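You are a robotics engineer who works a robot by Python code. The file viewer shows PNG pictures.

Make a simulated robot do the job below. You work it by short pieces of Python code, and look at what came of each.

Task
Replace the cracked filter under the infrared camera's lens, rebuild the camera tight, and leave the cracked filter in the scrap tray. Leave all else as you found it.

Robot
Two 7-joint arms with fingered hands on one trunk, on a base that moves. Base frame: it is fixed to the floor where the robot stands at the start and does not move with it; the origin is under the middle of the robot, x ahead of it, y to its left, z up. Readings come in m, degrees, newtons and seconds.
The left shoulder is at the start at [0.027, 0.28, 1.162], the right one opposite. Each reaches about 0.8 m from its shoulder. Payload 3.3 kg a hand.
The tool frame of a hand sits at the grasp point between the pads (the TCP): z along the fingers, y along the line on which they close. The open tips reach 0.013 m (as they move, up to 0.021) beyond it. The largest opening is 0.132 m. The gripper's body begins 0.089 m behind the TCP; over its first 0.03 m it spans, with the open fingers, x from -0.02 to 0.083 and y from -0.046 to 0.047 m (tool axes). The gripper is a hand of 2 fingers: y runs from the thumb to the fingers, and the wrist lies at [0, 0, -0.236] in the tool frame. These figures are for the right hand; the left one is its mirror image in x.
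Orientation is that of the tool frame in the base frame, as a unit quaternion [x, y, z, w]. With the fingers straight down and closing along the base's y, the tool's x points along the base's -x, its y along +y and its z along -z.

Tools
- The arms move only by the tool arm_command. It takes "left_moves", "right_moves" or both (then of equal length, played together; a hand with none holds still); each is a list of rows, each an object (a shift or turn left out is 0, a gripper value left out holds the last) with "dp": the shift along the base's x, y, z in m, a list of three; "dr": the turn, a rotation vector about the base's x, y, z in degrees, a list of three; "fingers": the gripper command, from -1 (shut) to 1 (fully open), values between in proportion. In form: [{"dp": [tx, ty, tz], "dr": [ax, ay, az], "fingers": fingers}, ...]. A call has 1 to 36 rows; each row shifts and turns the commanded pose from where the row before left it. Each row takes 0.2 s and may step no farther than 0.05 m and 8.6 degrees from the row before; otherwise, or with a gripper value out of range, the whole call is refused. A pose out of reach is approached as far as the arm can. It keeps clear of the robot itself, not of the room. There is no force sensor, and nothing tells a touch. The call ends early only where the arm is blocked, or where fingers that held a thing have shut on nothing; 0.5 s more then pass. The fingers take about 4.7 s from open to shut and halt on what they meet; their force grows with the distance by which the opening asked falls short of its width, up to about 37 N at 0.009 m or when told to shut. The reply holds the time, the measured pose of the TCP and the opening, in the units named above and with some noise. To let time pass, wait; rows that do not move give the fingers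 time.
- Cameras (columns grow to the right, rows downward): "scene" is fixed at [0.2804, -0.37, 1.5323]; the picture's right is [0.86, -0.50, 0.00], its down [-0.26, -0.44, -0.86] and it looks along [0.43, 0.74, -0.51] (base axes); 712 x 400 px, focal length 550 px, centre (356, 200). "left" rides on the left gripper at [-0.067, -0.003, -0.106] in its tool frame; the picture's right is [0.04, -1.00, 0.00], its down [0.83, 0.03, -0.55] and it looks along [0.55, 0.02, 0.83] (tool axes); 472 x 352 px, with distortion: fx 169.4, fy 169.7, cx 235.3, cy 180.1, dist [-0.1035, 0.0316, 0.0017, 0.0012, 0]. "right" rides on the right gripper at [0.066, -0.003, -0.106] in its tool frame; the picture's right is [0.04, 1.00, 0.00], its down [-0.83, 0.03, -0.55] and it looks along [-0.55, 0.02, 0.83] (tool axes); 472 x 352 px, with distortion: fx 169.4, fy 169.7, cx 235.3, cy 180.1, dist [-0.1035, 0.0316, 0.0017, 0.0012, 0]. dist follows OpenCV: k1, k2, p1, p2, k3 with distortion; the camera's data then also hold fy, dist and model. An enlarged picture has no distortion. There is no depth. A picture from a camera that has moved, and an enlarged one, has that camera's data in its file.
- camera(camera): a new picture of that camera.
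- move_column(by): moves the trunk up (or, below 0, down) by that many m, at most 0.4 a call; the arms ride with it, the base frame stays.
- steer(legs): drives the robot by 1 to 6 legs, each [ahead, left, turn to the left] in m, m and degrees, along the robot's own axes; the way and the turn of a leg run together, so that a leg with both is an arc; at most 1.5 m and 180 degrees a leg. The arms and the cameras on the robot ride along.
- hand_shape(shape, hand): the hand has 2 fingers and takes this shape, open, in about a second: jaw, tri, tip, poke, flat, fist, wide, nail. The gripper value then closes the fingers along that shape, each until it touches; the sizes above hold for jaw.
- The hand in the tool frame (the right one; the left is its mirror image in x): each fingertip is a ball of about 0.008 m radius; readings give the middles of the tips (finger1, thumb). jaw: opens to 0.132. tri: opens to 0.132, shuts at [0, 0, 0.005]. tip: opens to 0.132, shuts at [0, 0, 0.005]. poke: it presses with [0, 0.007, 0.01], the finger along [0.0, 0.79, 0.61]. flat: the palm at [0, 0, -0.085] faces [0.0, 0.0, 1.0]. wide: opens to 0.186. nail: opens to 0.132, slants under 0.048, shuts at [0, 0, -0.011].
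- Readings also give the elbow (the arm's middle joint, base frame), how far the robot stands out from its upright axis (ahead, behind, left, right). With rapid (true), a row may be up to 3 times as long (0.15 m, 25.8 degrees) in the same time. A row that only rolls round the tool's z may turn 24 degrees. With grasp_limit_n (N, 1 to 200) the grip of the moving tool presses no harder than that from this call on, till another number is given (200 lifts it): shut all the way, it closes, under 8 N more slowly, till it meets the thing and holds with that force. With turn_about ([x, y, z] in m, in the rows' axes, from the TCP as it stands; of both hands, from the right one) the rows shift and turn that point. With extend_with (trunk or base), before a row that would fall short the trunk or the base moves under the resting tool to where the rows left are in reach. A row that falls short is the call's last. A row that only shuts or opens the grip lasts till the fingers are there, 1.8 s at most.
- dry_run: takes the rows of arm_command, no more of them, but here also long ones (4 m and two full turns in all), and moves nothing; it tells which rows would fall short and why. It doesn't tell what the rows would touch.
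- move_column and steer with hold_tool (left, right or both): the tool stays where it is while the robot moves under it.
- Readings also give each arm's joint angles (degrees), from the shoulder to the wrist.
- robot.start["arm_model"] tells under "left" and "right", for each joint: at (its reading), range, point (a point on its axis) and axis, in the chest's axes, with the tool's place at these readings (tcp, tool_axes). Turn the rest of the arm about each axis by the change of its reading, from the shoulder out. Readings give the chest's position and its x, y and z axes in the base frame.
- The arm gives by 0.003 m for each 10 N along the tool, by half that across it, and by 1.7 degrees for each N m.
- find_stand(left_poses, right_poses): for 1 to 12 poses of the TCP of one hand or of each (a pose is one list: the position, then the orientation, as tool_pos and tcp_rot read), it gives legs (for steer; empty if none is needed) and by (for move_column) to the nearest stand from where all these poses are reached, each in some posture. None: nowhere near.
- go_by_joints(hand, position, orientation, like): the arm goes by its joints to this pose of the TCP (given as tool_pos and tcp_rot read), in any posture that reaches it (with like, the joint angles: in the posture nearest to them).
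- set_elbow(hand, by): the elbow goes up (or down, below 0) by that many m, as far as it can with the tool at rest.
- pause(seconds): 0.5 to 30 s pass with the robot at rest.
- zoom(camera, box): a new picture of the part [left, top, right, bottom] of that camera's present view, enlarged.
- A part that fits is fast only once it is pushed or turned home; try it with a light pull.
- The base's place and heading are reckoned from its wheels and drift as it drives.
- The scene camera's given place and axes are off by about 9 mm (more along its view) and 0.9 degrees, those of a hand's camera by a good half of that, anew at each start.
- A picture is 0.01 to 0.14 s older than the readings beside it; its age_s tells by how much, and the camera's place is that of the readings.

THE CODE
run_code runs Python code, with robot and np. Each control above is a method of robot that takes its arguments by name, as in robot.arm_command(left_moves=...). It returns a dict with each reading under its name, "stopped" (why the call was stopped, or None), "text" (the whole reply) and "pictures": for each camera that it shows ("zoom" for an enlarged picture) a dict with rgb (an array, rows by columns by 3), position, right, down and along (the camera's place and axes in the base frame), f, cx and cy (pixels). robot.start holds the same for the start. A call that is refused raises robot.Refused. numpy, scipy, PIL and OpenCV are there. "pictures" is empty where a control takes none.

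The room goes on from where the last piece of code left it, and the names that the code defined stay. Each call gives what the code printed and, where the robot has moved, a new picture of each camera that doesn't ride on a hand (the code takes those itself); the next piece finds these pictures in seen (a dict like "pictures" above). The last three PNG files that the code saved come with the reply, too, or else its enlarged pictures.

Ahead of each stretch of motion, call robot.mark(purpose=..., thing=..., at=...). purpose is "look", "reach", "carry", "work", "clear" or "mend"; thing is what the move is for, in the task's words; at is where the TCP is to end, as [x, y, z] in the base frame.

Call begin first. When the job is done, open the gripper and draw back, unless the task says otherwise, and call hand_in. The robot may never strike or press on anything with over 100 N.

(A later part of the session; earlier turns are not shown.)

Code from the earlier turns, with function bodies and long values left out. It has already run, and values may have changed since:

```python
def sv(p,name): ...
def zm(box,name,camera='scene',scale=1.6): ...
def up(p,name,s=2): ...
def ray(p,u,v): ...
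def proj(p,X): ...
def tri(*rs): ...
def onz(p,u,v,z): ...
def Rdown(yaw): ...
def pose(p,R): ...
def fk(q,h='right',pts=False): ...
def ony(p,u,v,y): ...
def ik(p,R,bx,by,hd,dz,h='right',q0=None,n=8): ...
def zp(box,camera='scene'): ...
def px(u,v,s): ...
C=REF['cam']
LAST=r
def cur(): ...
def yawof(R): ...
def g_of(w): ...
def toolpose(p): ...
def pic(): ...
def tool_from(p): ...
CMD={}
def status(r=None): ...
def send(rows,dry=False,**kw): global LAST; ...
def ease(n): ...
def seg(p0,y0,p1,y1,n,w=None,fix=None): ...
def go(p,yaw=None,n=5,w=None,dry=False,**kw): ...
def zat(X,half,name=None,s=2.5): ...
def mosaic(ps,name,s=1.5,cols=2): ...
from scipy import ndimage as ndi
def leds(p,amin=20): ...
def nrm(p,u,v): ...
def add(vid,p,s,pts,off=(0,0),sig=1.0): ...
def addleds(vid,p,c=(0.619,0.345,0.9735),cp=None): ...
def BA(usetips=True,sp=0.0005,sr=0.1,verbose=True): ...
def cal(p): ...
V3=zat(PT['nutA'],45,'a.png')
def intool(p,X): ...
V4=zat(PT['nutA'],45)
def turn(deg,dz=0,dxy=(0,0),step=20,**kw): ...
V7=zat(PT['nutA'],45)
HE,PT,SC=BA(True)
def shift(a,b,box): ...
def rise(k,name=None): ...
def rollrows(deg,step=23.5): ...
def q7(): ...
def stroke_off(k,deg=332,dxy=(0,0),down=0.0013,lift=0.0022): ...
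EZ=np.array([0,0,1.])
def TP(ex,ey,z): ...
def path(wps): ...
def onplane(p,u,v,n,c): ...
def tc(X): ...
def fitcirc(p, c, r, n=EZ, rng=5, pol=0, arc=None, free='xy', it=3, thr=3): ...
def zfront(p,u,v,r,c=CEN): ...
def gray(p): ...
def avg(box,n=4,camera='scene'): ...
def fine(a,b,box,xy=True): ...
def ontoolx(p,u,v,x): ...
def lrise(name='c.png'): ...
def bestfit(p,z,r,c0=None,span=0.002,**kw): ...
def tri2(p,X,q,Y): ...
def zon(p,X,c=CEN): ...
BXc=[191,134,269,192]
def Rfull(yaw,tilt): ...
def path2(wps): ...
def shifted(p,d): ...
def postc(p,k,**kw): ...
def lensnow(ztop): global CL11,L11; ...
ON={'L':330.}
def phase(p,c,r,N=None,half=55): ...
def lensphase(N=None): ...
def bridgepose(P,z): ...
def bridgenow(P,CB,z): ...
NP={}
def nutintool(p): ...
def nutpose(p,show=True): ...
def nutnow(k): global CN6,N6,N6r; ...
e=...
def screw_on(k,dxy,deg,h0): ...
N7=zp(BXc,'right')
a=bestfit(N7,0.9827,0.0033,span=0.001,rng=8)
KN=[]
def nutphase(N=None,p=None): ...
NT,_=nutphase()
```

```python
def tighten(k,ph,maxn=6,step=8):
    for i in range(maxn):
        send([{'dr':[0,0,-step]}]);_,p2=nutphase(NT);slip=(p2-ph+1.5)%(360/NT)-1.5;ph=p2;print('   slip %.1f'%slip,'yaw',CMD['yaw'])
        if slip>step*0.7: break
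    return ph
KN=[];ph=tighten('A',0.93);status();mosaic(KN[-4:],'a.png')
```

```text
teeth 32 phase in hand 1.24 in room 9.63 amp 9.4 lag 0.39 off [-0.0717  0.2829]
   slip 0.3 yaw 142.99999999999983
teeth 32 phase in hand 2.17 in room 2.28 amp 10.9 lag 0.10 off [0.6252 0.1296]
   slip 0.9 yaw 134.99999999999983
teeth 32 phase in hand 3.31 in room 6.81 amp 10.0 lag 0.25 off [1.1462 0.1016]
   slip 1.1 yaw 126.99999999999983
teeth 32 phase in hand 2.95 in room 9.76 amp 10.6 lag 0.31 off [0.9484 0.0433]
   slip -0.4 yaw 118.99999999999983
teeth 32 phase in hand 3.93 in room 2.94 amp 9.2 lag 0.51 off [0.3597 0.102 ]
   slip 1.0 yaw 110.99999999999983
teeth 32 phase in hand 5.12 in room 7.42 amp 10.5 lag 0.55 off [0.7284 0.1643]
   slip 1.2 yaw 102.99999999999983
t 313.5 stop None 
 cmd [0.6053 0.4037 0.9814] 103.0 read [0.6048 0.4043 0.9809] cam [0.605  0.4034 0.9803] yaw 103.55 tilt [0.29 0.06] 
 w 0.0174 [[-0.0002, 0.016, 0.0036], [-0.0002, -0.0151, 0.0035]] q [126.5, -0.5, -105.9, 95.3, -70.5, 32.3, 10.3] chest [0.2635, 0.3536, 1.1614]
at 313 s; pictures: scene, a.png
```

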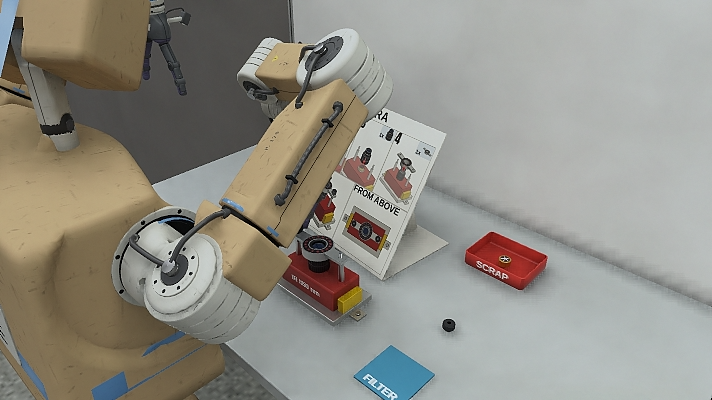

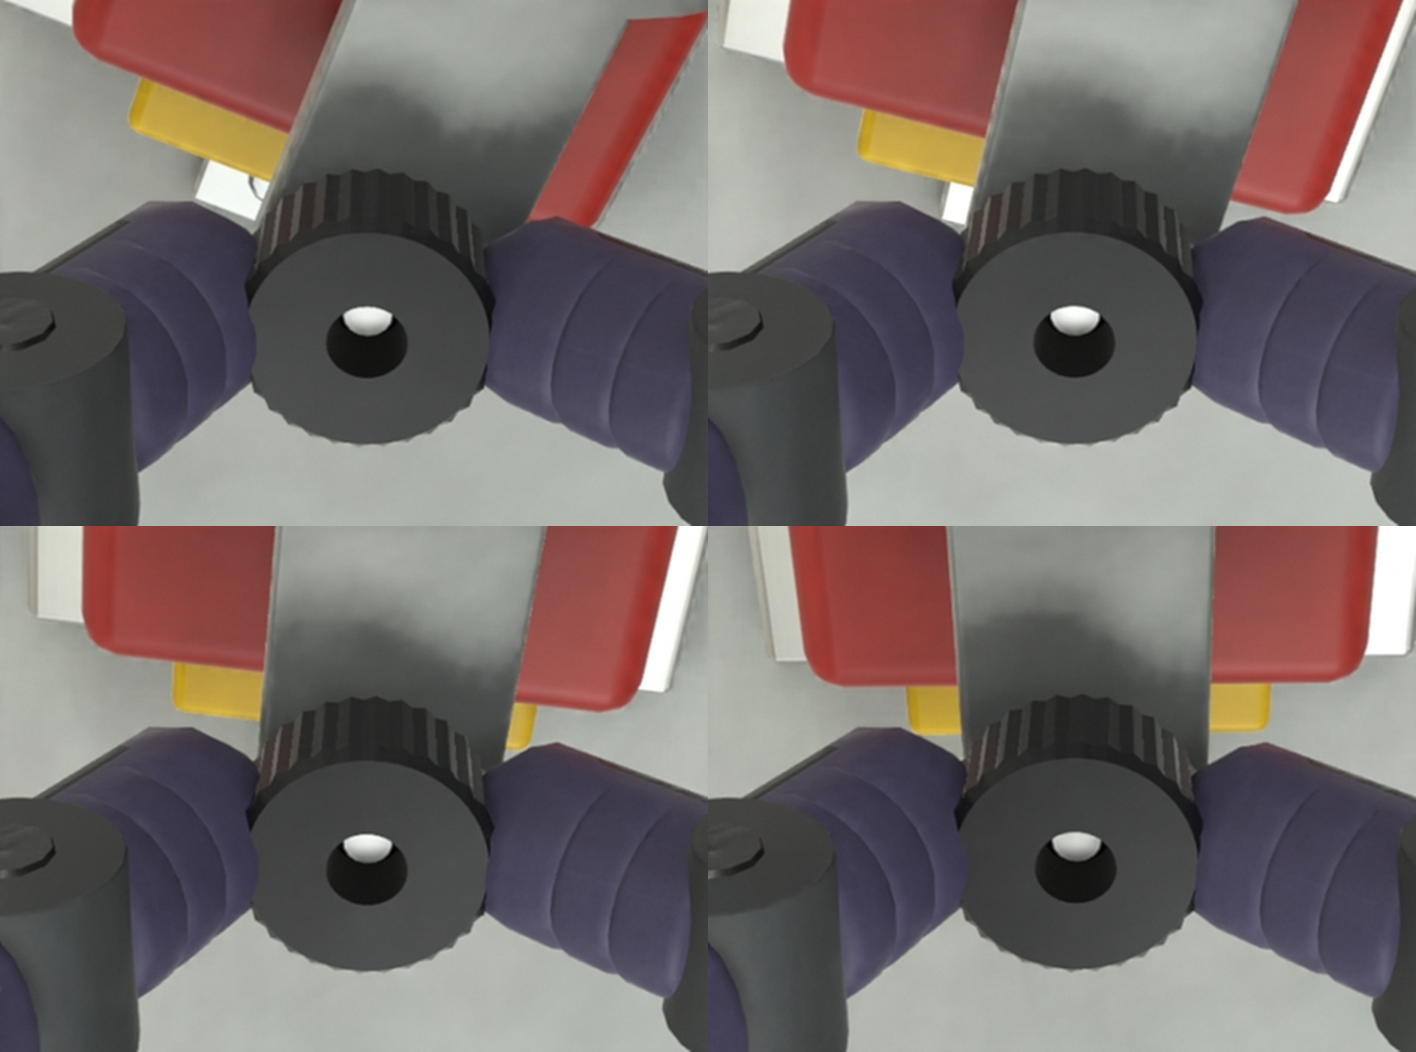

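```python
def studdepth(p,z0=0.9824):
    a=bestfit(p,z0,0.0033,span=0.0015,rng=8);t,R=tool_from(p);x=R.as_matrix()[:,0];a0=np.degrees(np.arctan2(-x[1],-x[0]))
    a=fitcirc(cal(p),a[0],a[1],rng=3,arc=(a0-115,a0+115),free='xyr',pol=1)
    s=fitcirc(cal(p),a[0]-EZ*0.0047,0.002,rng=5,arc=(a0-70,a0+70),free='xy',pol=-1)
    z,lat=zon(p,s[0],a[0]);return round((z0-z)*1000,3),a[2],s[2]
print('first',studdepth(V3),studdepth(V4),'0.91:',studdepth(V7),'0.35:',studdepth(N7))
print([studdepth(p) for p in KN])
Cx=avg([260,213,379,280]);print('bridge end vs first',fine(C,Cx,(420,255,470,300)),fine(C,Cx,(470,285,540,315)))
mosaic([Cx.astype(np.uint8)],'c.png',2,1)
```

```text
first (np.float64(4.873), 77, 47) (np.float64(4.821), 77, 47) 0.91: (np.float64(5.628), 77, 22) 0.35: (np.float64(5.136), 77, 33)
[(np.float64(4.704), 77, 47), (np.float64(4.664), 77, 47), (np.float64(4.655), 77, 47), (np.float64(4.648), 77, 47), (np.float64(4.642), 77, 47), (np.float64(4.637), 77, 47)]
bridge end vs first (array([7.78, 6.3 ]), 28.9) (array([-0.68, -0.4 ]), 8.0)
at 313 s; pictures: c.png
```

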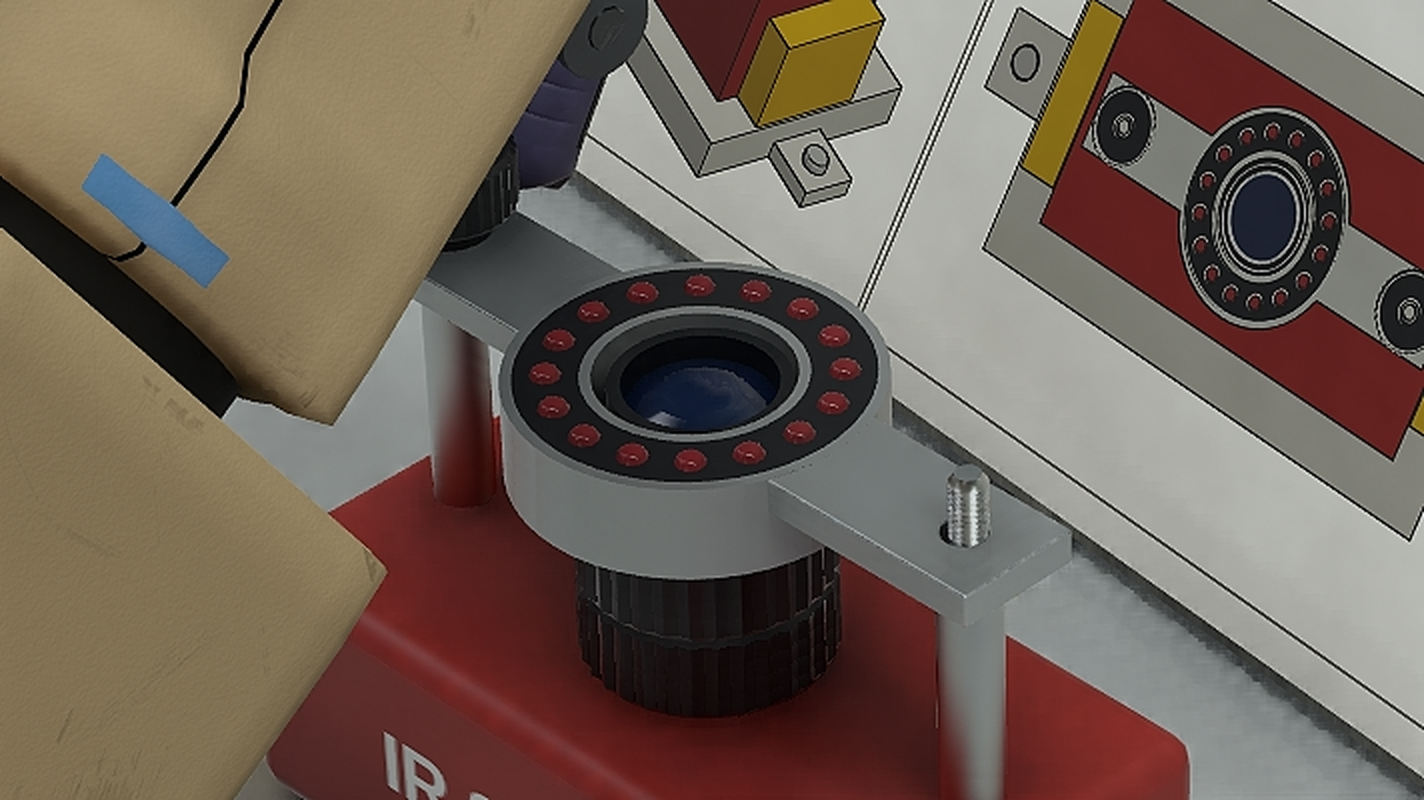

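```python
robot.mark(purpose='clear',thing='left thumb nut',at=[float(x) for x in CMD['p']])
send([{'fingers':g_of(0.038)}]);status();nutphase(NT);print(studdepth(KN[-1]));mosaic(KN[-2:],'a.png')
Cy=avg([260,213,379,280]);print('bridge end',fine(Cx,Cy,(470,285,540,315)));mosaic([Cy.astype(np.uint8)],'c.png',2,1)
```

```text
t 314.6 stop None 
 cmd [0.6053 0.4037 0.9814] 103.0 read [0.6056 0.4041 0.9818] cam [0.6032 0.4048 0.9808] yaw 103.07 tilt [ 0.23 -0.12] 
 w 0.0377 [[0.0001, 0.0268, 0.0046], [-0.0001, -0.0278, 0.0051]] q [126.6, -0.7, -105.9, 95.0, -70.7, 32.6, 10.6] chest [0.263, 0.3536, 1.1613]
teeth 32 phase in hand -4.74 in room 8.33 amp 8.5 lag 0.07 off [ 1.2932 -0.7227]
(np.float64(4.752), 77, 47)
bridge end (array([ 0.33, -0.35]), 1.3)
at 315 s; pictures: scene, a.png, c.png
```

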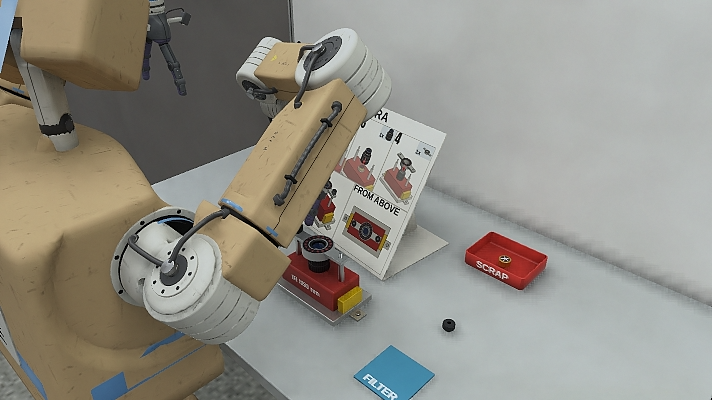

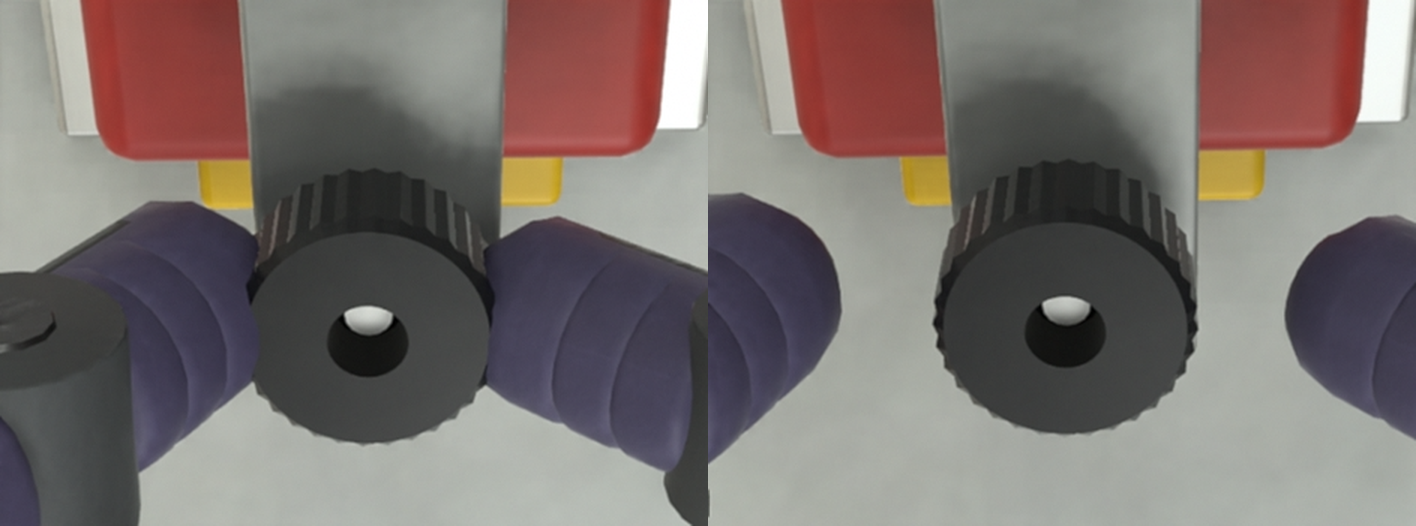

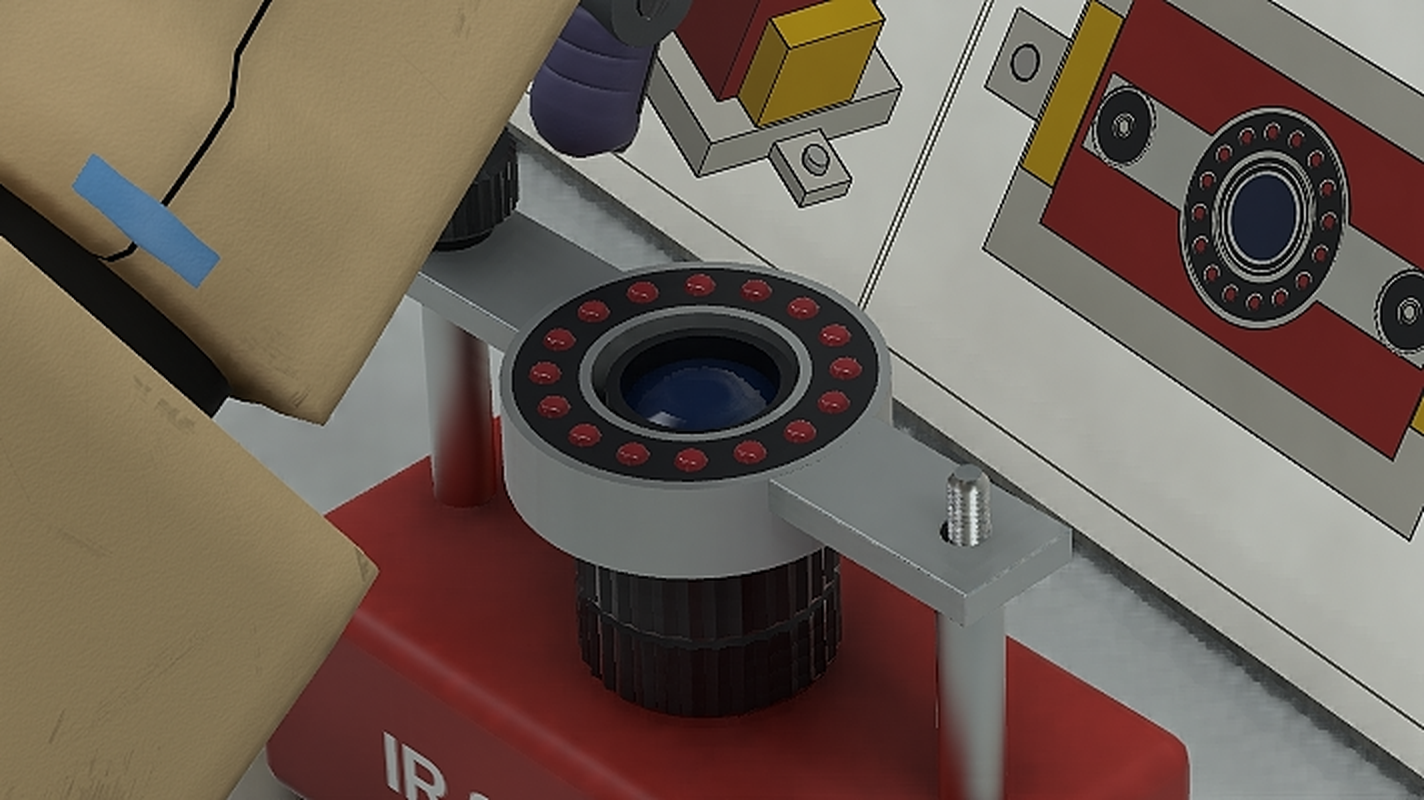

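```python
pN=np.r_[NP['B'][:2]+[0.0012,0.0007],0.8737];p0=CMD['p'].copy()
robot.mark(purpose='reach',thing='right thumb nut',at=[float(x) for x in pN])
rows=path([(2,p0+[0,0,0.03],104,0.038),(4,np.r_[(p0*0.62+pN*0.38)[:2],1.015],120,0.038),(5,np.r_[(p0*0.08+pN*0.92)[:2],0.96],142),(3,pN+[0,0,0.03],150),(4,pN,150),(1,pN,150)])
send(rows);status()
N4=zp(BXc,'right');up(N4,'a.png',2);X,d=nutpose(N4);rise('A','c.png')
```

```text
t 318.6 stop None 
 cmd [0.7667 0.1509 0.8737] 150.0 read [0.7668 0.149  0.8754] cam [0.7663 0.1485 0.8729] yaw 149.98 tilt [ 0.09 -0.23] 
 w 0.0373 [[-0.0002, 0.0254, 0.005], [-0.0001, -0.0278, 0.0051]] q [115.1, 38.3, -125.9, 91.8, -68.4, 17.0, -81.6] chest [0.2628, 0.353, 1.1608]
nut in tool [-0.0477 -2.3994 -2.3368] r 0.00329 90 72 world d [1.1553 2.1106 2.3304]
nut A rise mm 10.31 du -4.25 match 0.5
at 319 s; pictures: scene, a.png, c.png
```

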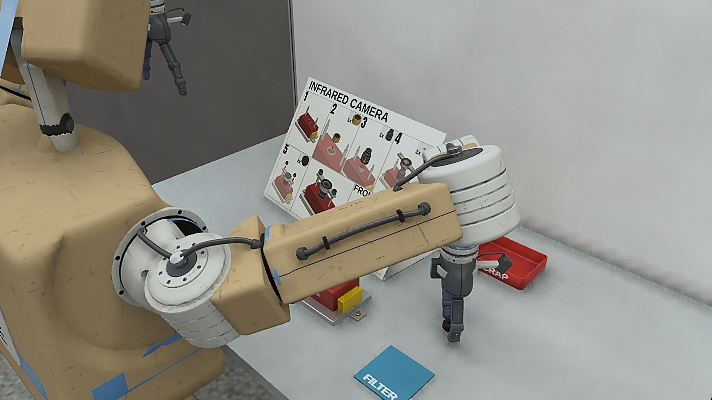

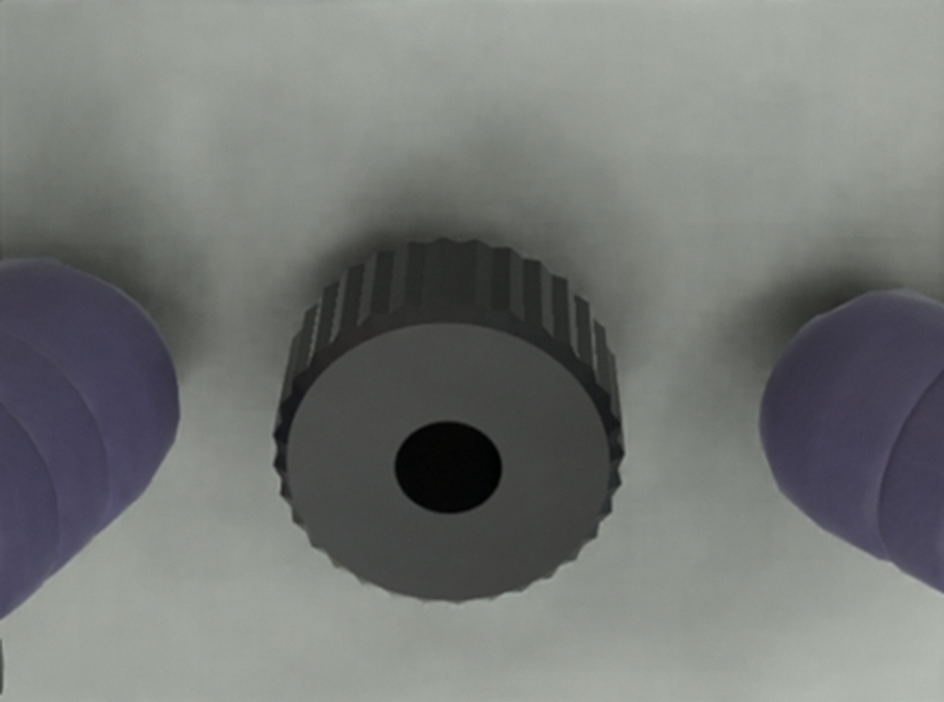

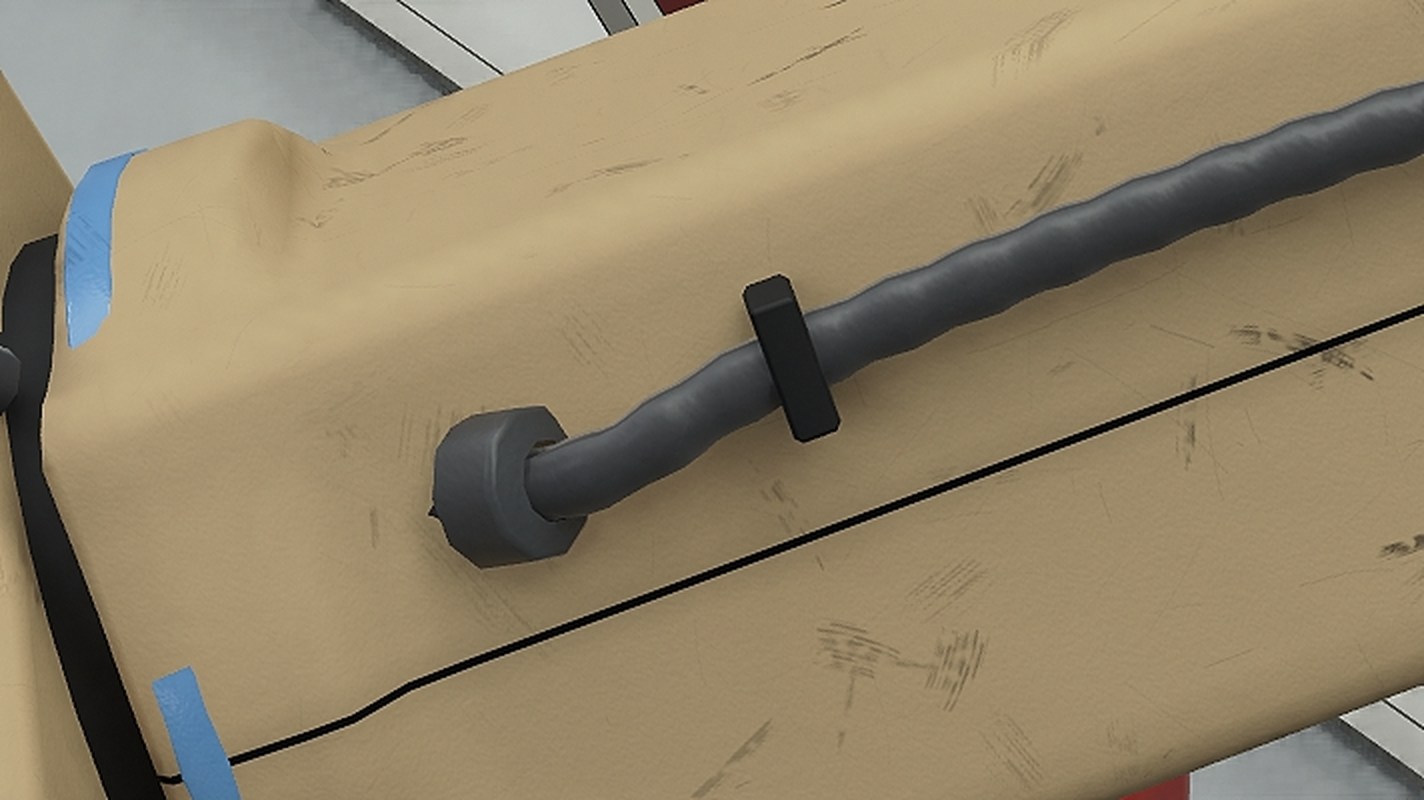

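```python
send([{'dp':[0.0002,0.0016,0.0002]},{'fingers':-1}],grasp_limit_n=18);status()
N5=zp(BXc,'right');X,d=nutpose(N5);it=intool(N5,X)-[0.0007,0,0]
if 0.015<LAST['right_gripper_width']<0.023:
    p0=CMD['p'].copy();pB=np.r_[(PT['nutB']+[0.0004,0.0003,0]-Rdown(274).apply(it))[:2],0.9955]
    robot.mark(purpose='carry',thing='right thumb nut',at=[0.637,0.296,0.985])
    rows=path([(3,p0+[0,0,0.04],170),(5,np.r_[(p0*0.72+pB*0.28)[:2],1.0],211),(5,np.r_[(p0*0.04+pB*0.96)[:2],1.02],252),(3,pB+[0,0,0.006],274),(2,pB,274),(2,pB,274)])
    send(rows);status();e=nutnow('B');rise('A')
```

```text
t 320.9 stop None 
 cmd [0.7669 0.1525 0.8739] 150.0 read [0.7662 0.1509 0.8749] cam [0.7661 0.1526 0.8736] yaw 150.01 tilt [ 0.02 -0.13] 
 w 0.0197 [[-0.0006, 0.0163, 0.0045], [-0.0001, -0.0164, 0.0038]] q [115.1, 37.8, -125.7, 91.6, -68.4, 17.1, -81.3] chest [0.263, 0.3529, 1.1608]
nut in tool [-0.396   0.0904 -2.7574] r 0.00329 90 68 world d [-0.3893  0.126   2.757 ]
t 325.9 stop None 
 cmd [0.6368 0.2971 0.9955] 274.0 read [0.636  0.2963 0.996 ] cam [0.6358 0.2984 0.9946] yaw -86.11 tilt [-0.22 -0.17] 
 w 0.0197 [[-0.0006, 0.0163, 0.0045], [-0.0001, -0.0164, 0.0038]] q [135.6, 18.0, -116.1, 111.8, -64.1, 34.2, -164.6] chest [0.2629, 0.3526, 1.1615]
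reg [-0.0845 -1.4665  0.202 ] 77 90 0.011889038781591003
nut in tool [-0.1135  0.0891 -3.1986] r 0.0033 90 69 world d [ 0.1089 -0.0976  3.1985]
hand only [0.6358 0.2968 0.998 ] [-0.7977  1.0414 15.545 ]
both [0.636  0.2964 0.9974] 0.00016723608485334394 [-0.6171  0.6105 14.9576] 89
nut A rise mm 7.58 du 7.0 match 0.11
at 326 s; pictures: scene, a.png, c.png
```

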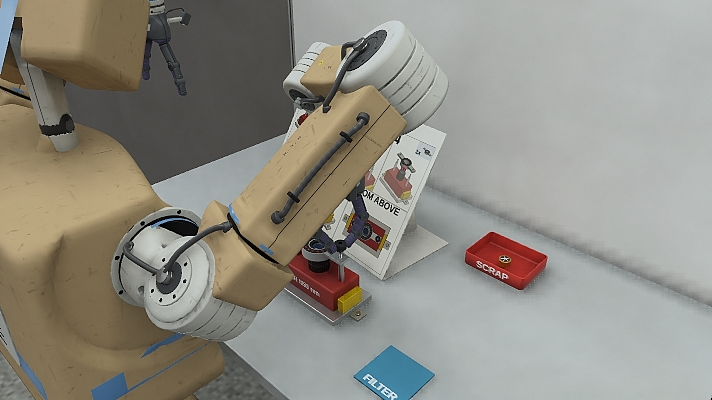

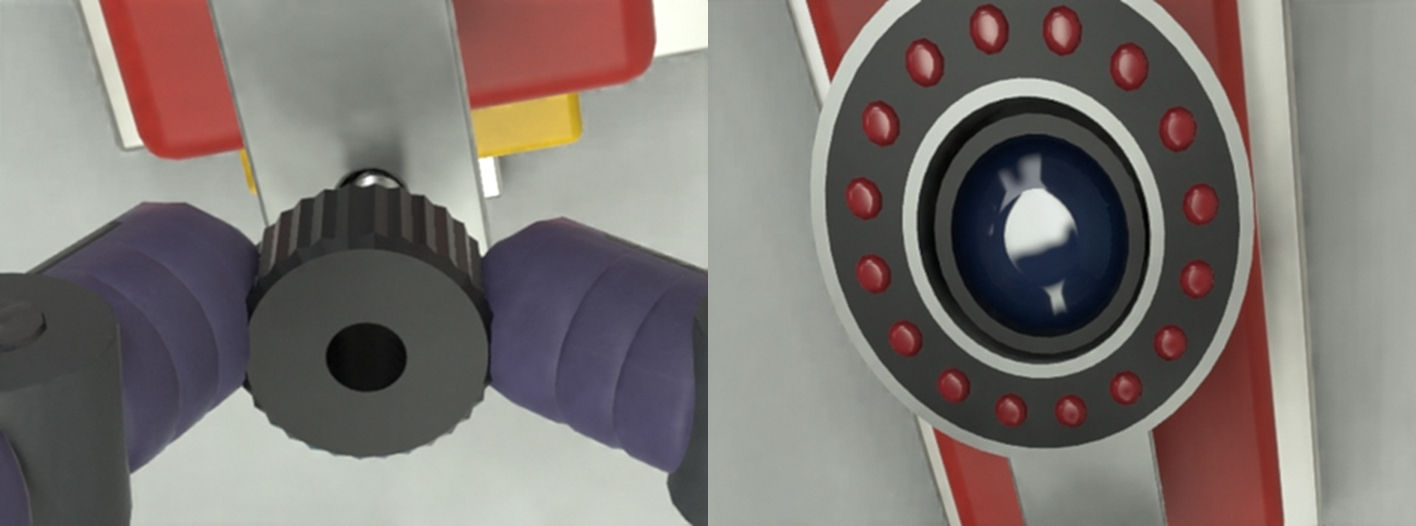

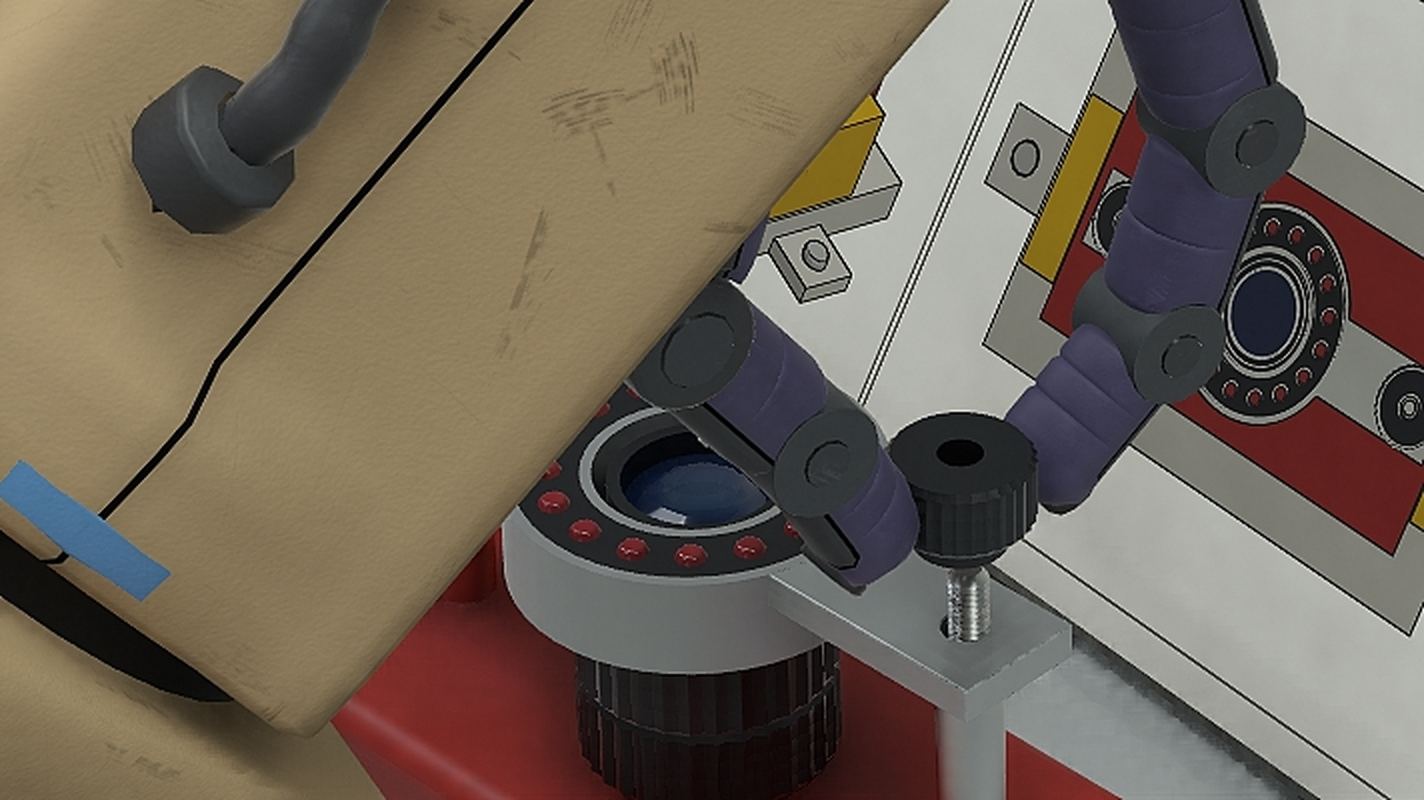

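```python
send(seg(CMD['p'],0,CMD['p']+[0.0006,-0.0005,-0.0025],0,2)+[{}]);status();e=nutnow('B')
if np.linalg.norm(e[:2])<0.0008:
    go(CMD['p']+[-e[0]*0.5,-e[1]*0.5,0.0025-e[2]],n=6);status();e=nutnow('B');rise('B')
```

```text
t 326.5 stop None 
 cmd [0.6374 0.2966 0.993 ] 274.0 read [0.6366 0.2964 0.9935] cam [0.6374 0.2951 0.9929] yaw -86.04 tilt [-0.11 -0.2 ] 
 w 0.0197 [[-0.0006, 0.0163, 0.0045], [-0.0001, -0.0164, 0.0038]] q [135.3, 18.2, -116.4, 111.9, -64.0, 33.7, -164.8] chest [0.2629, 0.3525, 1.1615]
reg [-0.3377  0.3845 -0.8806] 79 90 0.01188822265271351
nut in tool [-0.0674  0.0899 -3.2698] r 0.0033 90 70 world d [ 0.1007 -0.0496  3.2698]
hand only [0.6371 0.2955 0.9953] [ 0.5261 -0.3008 12.8801]
both [0.6373 0.2949 0.9945] 0.00017912651254493105 [ 0.7297 -0.8783 12.0612] 90
at 327 s; pictures: scene, a.png, c.png
```

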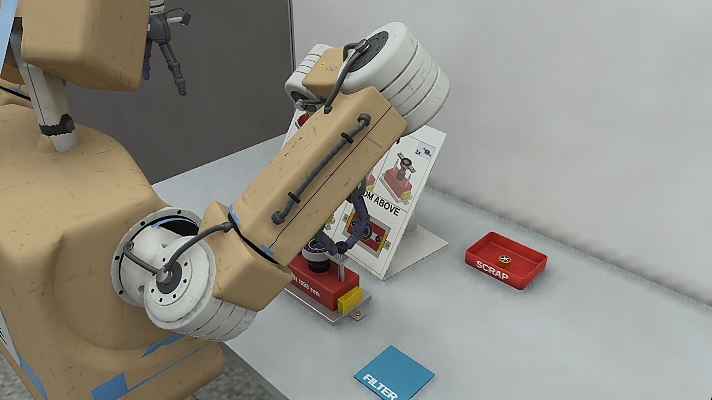

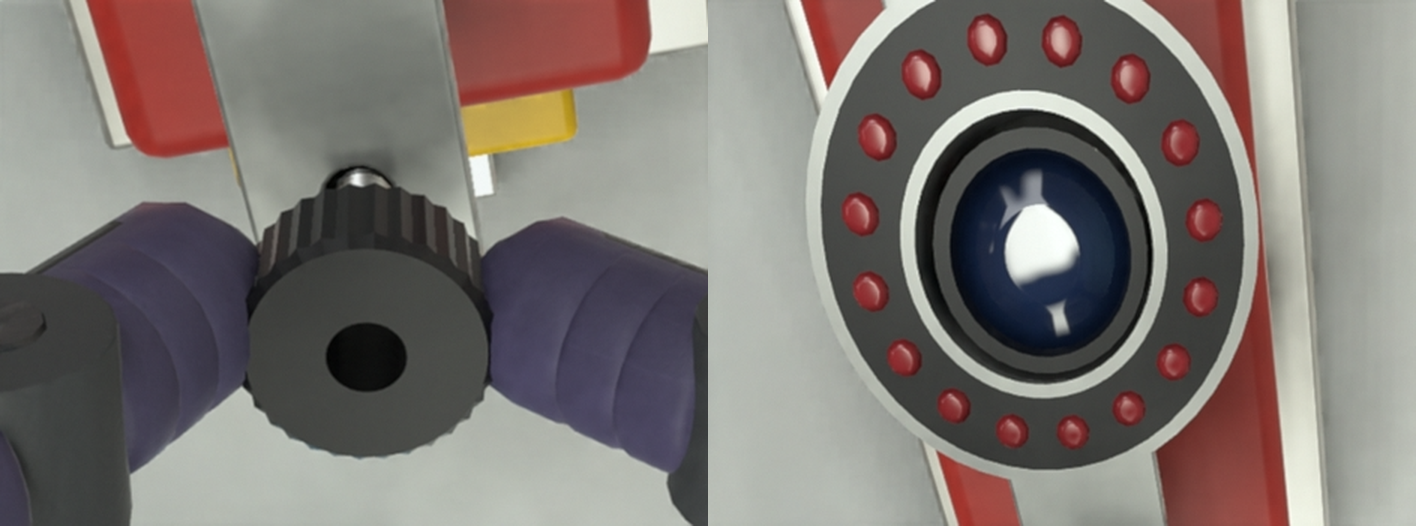

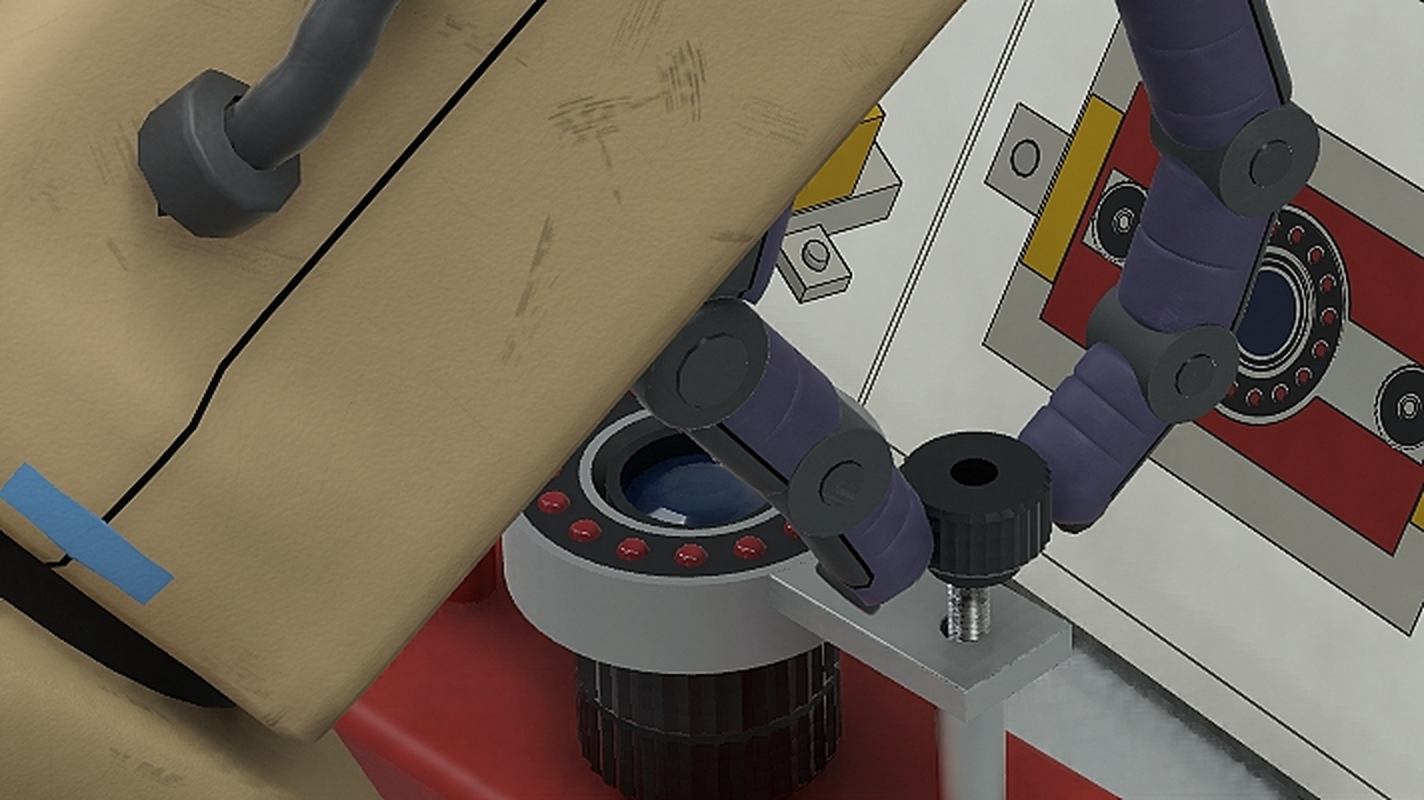

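```python
send([{'dp':[-0.0004,0.0005,-0.0004]},{'dp':[0,0,-0.001]},{'dp':[0,0,-0.0015]},{'dp':[0,0,-0.002]},{'dp':[0,0,-0.002]},{'dp':[0,0,-0.0017]},{'dp':[0,0,-0.001]}]);status();e=nutnow('B');rise('B')
```

```text
t 328.0 stop None 
 cmd [0.637  0.2971 0.9834] 274.0 read [0.6362 0.2953 0.984 ] cam [0.636  0.2978 0.9843] yaw -86.11 tilt [-0.18 -0.14] 
 w 0.0197 [[-0.0006, 0.0163, 0.0045], [-0.0001, -0.0164, 0.0038]] q [134.1, 18.1, -116.6, 112.5, -63.5, 32.2, -164.2] chest [0.2627, 0.3528, 1.1615]
reg [ 0.3844 -1.6057 -0.8344] 73 90 0.011892998973101998
nut in tool [ 0.079   0.0056 -3.6142] r 0.0033 90 70 world d [0.0116 0.0877 3.614 ]
hand only [0.6363 0.2963 0.9871] [-0.2494  0.5551  4.6873]
both [0.6366 0.2957 0.9863] 0.00018553324245507743 [-0.0414 -0.0318  3.8553] 90
nut B rise mm 4.03 du 0.0 match 0.98
at 328 s; pictures: scene, a.png, c.png
```

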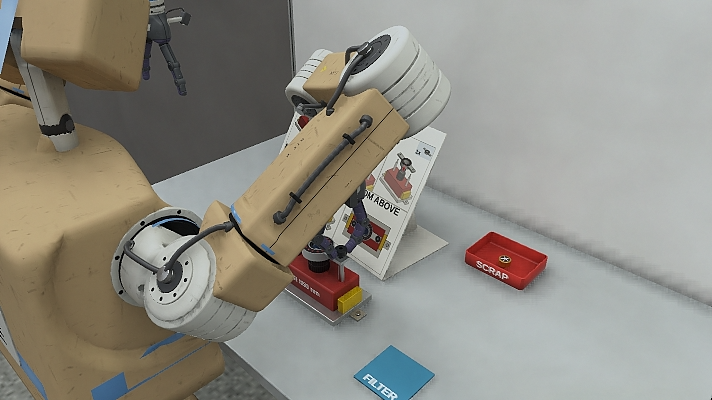

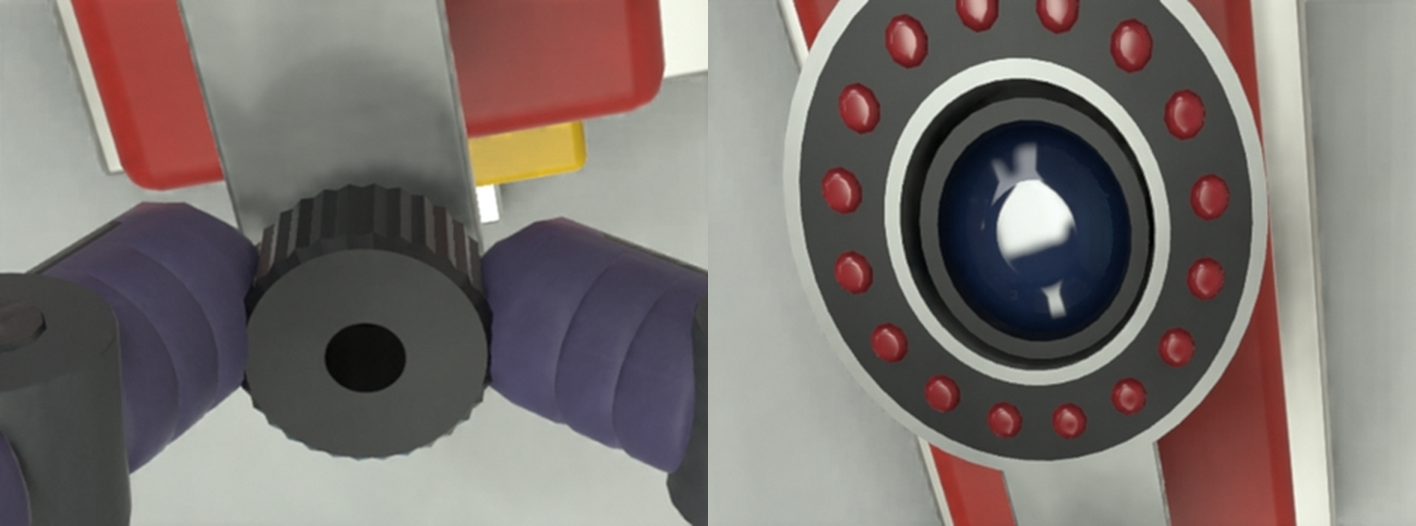

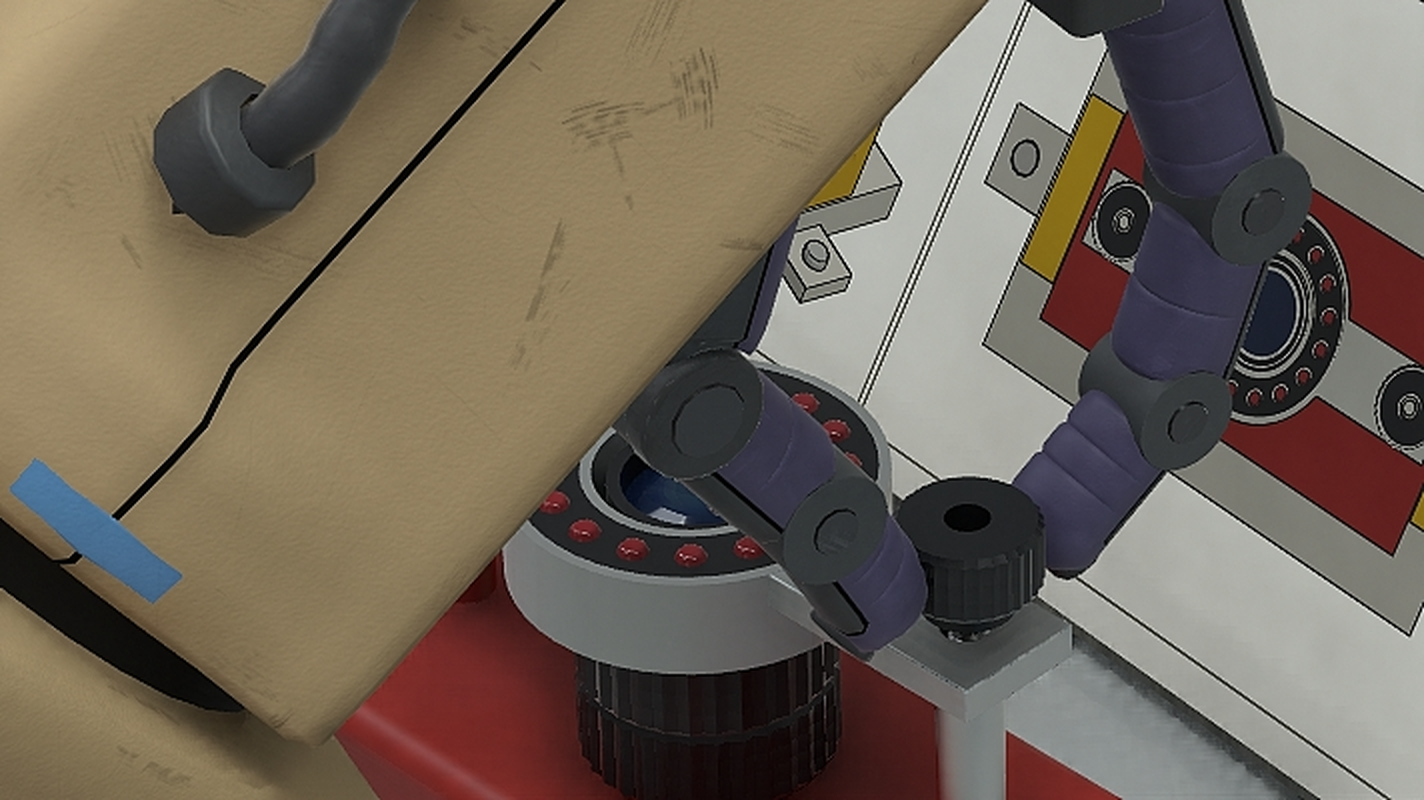

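```python
robot.mark(purpose='work',thing='right thumb nut',at=[0.6371,0.2962,0.981])
ok=screw_on('B',(0.0001,-0.0009),328,4.03)
N8=zp(BXc,'right');up(N8,'a.png',2);a=bestfit(N8,0.9828,0.0033,span=0.001,rng=8);print(a,intool(N8,a[0]),a[0]-tool_from(N8)[0]);print(studdepth(N8));rise('A')
Cz=avg([260,213,379,280]);print('A',fine(C,Cz,(208,63,238,82)),'B',fine(C,Cz,(466,212,502,233)))
```

```text
t 335.3 stop None 
 cmd [0.6371 0.2962 0.9843] 274.0 read [0.6361 0.2956 0.9855] cam [0.6365 0.2956 0.9834] yaw -85.57 tilt [ 0.02 -0.35] 
 w 0.0342 [[0.0002, 0.0247, 0.0045], [0.0002, -0.0255, 0.005]] q [143.5, 12.8, -130.8, 114.1, -46.3, 35.7, -160.2] chest [0.2628, 0.3527, 1.1616]
nut B rise mm 3.16 du 0.0 match 0.99
expected 3.12
t 343.6 stop None 
 cmd [0.6371 0.2962 0.9834] 274.0 read [0.6372 0.2967 0.9847] cam [0.6376 0.2973 0.9842] yaw -85.95 tilt [-0.02 -0.23] 
 w 0.0338 [[0.0002, 0.0247, 0.0045], [0.0002, -0.0255, 0.005]] q [143.3, 12.8, -130.9, 114.1, -46.2, 35.3, -160.0] chest [0.2627, 0.3527, 1.1619]
nut B rise mm 2.19 du 0.0 match 0.98
expected 2.21
t 351.8 stop None 
 cmd [0.6371 0.2962 0.9825] 274.0 read [0.6355 0.2959 0.9839] cam [0.6369 0.2954 0.9824] yaw -85.54 tilt [ 0.01 -0.1 ] 
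 w 0.0345 [[0.0002, 0.0247, 0.0045], [0.0002, -0.0255, 0.005]] q [142.5, 13.4, -129.8, 114.4, -47.4, 34.7, -160.4] chest [0.2619, 0.3531, 1.1623]
nut B rise mm 1.32 du 0.0 match 0.98
expected 1.3
t 359.9 stop None 
 cmd [0.6371 0.2962 0.9816] 274.0 read [0.6351 0.2959 0.9834] cam [0.6356 0.2945 0.9831] yaw -85.84 tilt [ 0.02 -0.35] 
 w 0.0353 [[0.0002, 0.0247, 0.0045], [0.0002, -0.0255, 0.005]] q [142.8, 13.1, -130.3, 114.5, -46.9, 34.8, -159.9] chest [0.2618, 0.3534, 1.1622]
nut B rise mm 0.35 du 0.0 match 0.99
expected 0.39
(array([0.636 , 0.2942, 0.9828]), np.float64(0.003379888216452246), 90, 90) [-0.0003  0.0003  0.0003] [ 0.0004 -0.0003 -0.0003]
(np.float64(5.141), 77, 47)
nut A rise mm -0.00 du 0.25 match 0.9
A (array([-0.01,  0.06]), 2.5) B (array([ 0.14, -1.06]), 1.0)
at 360 s; pictures: scene, c.png, a.png
```

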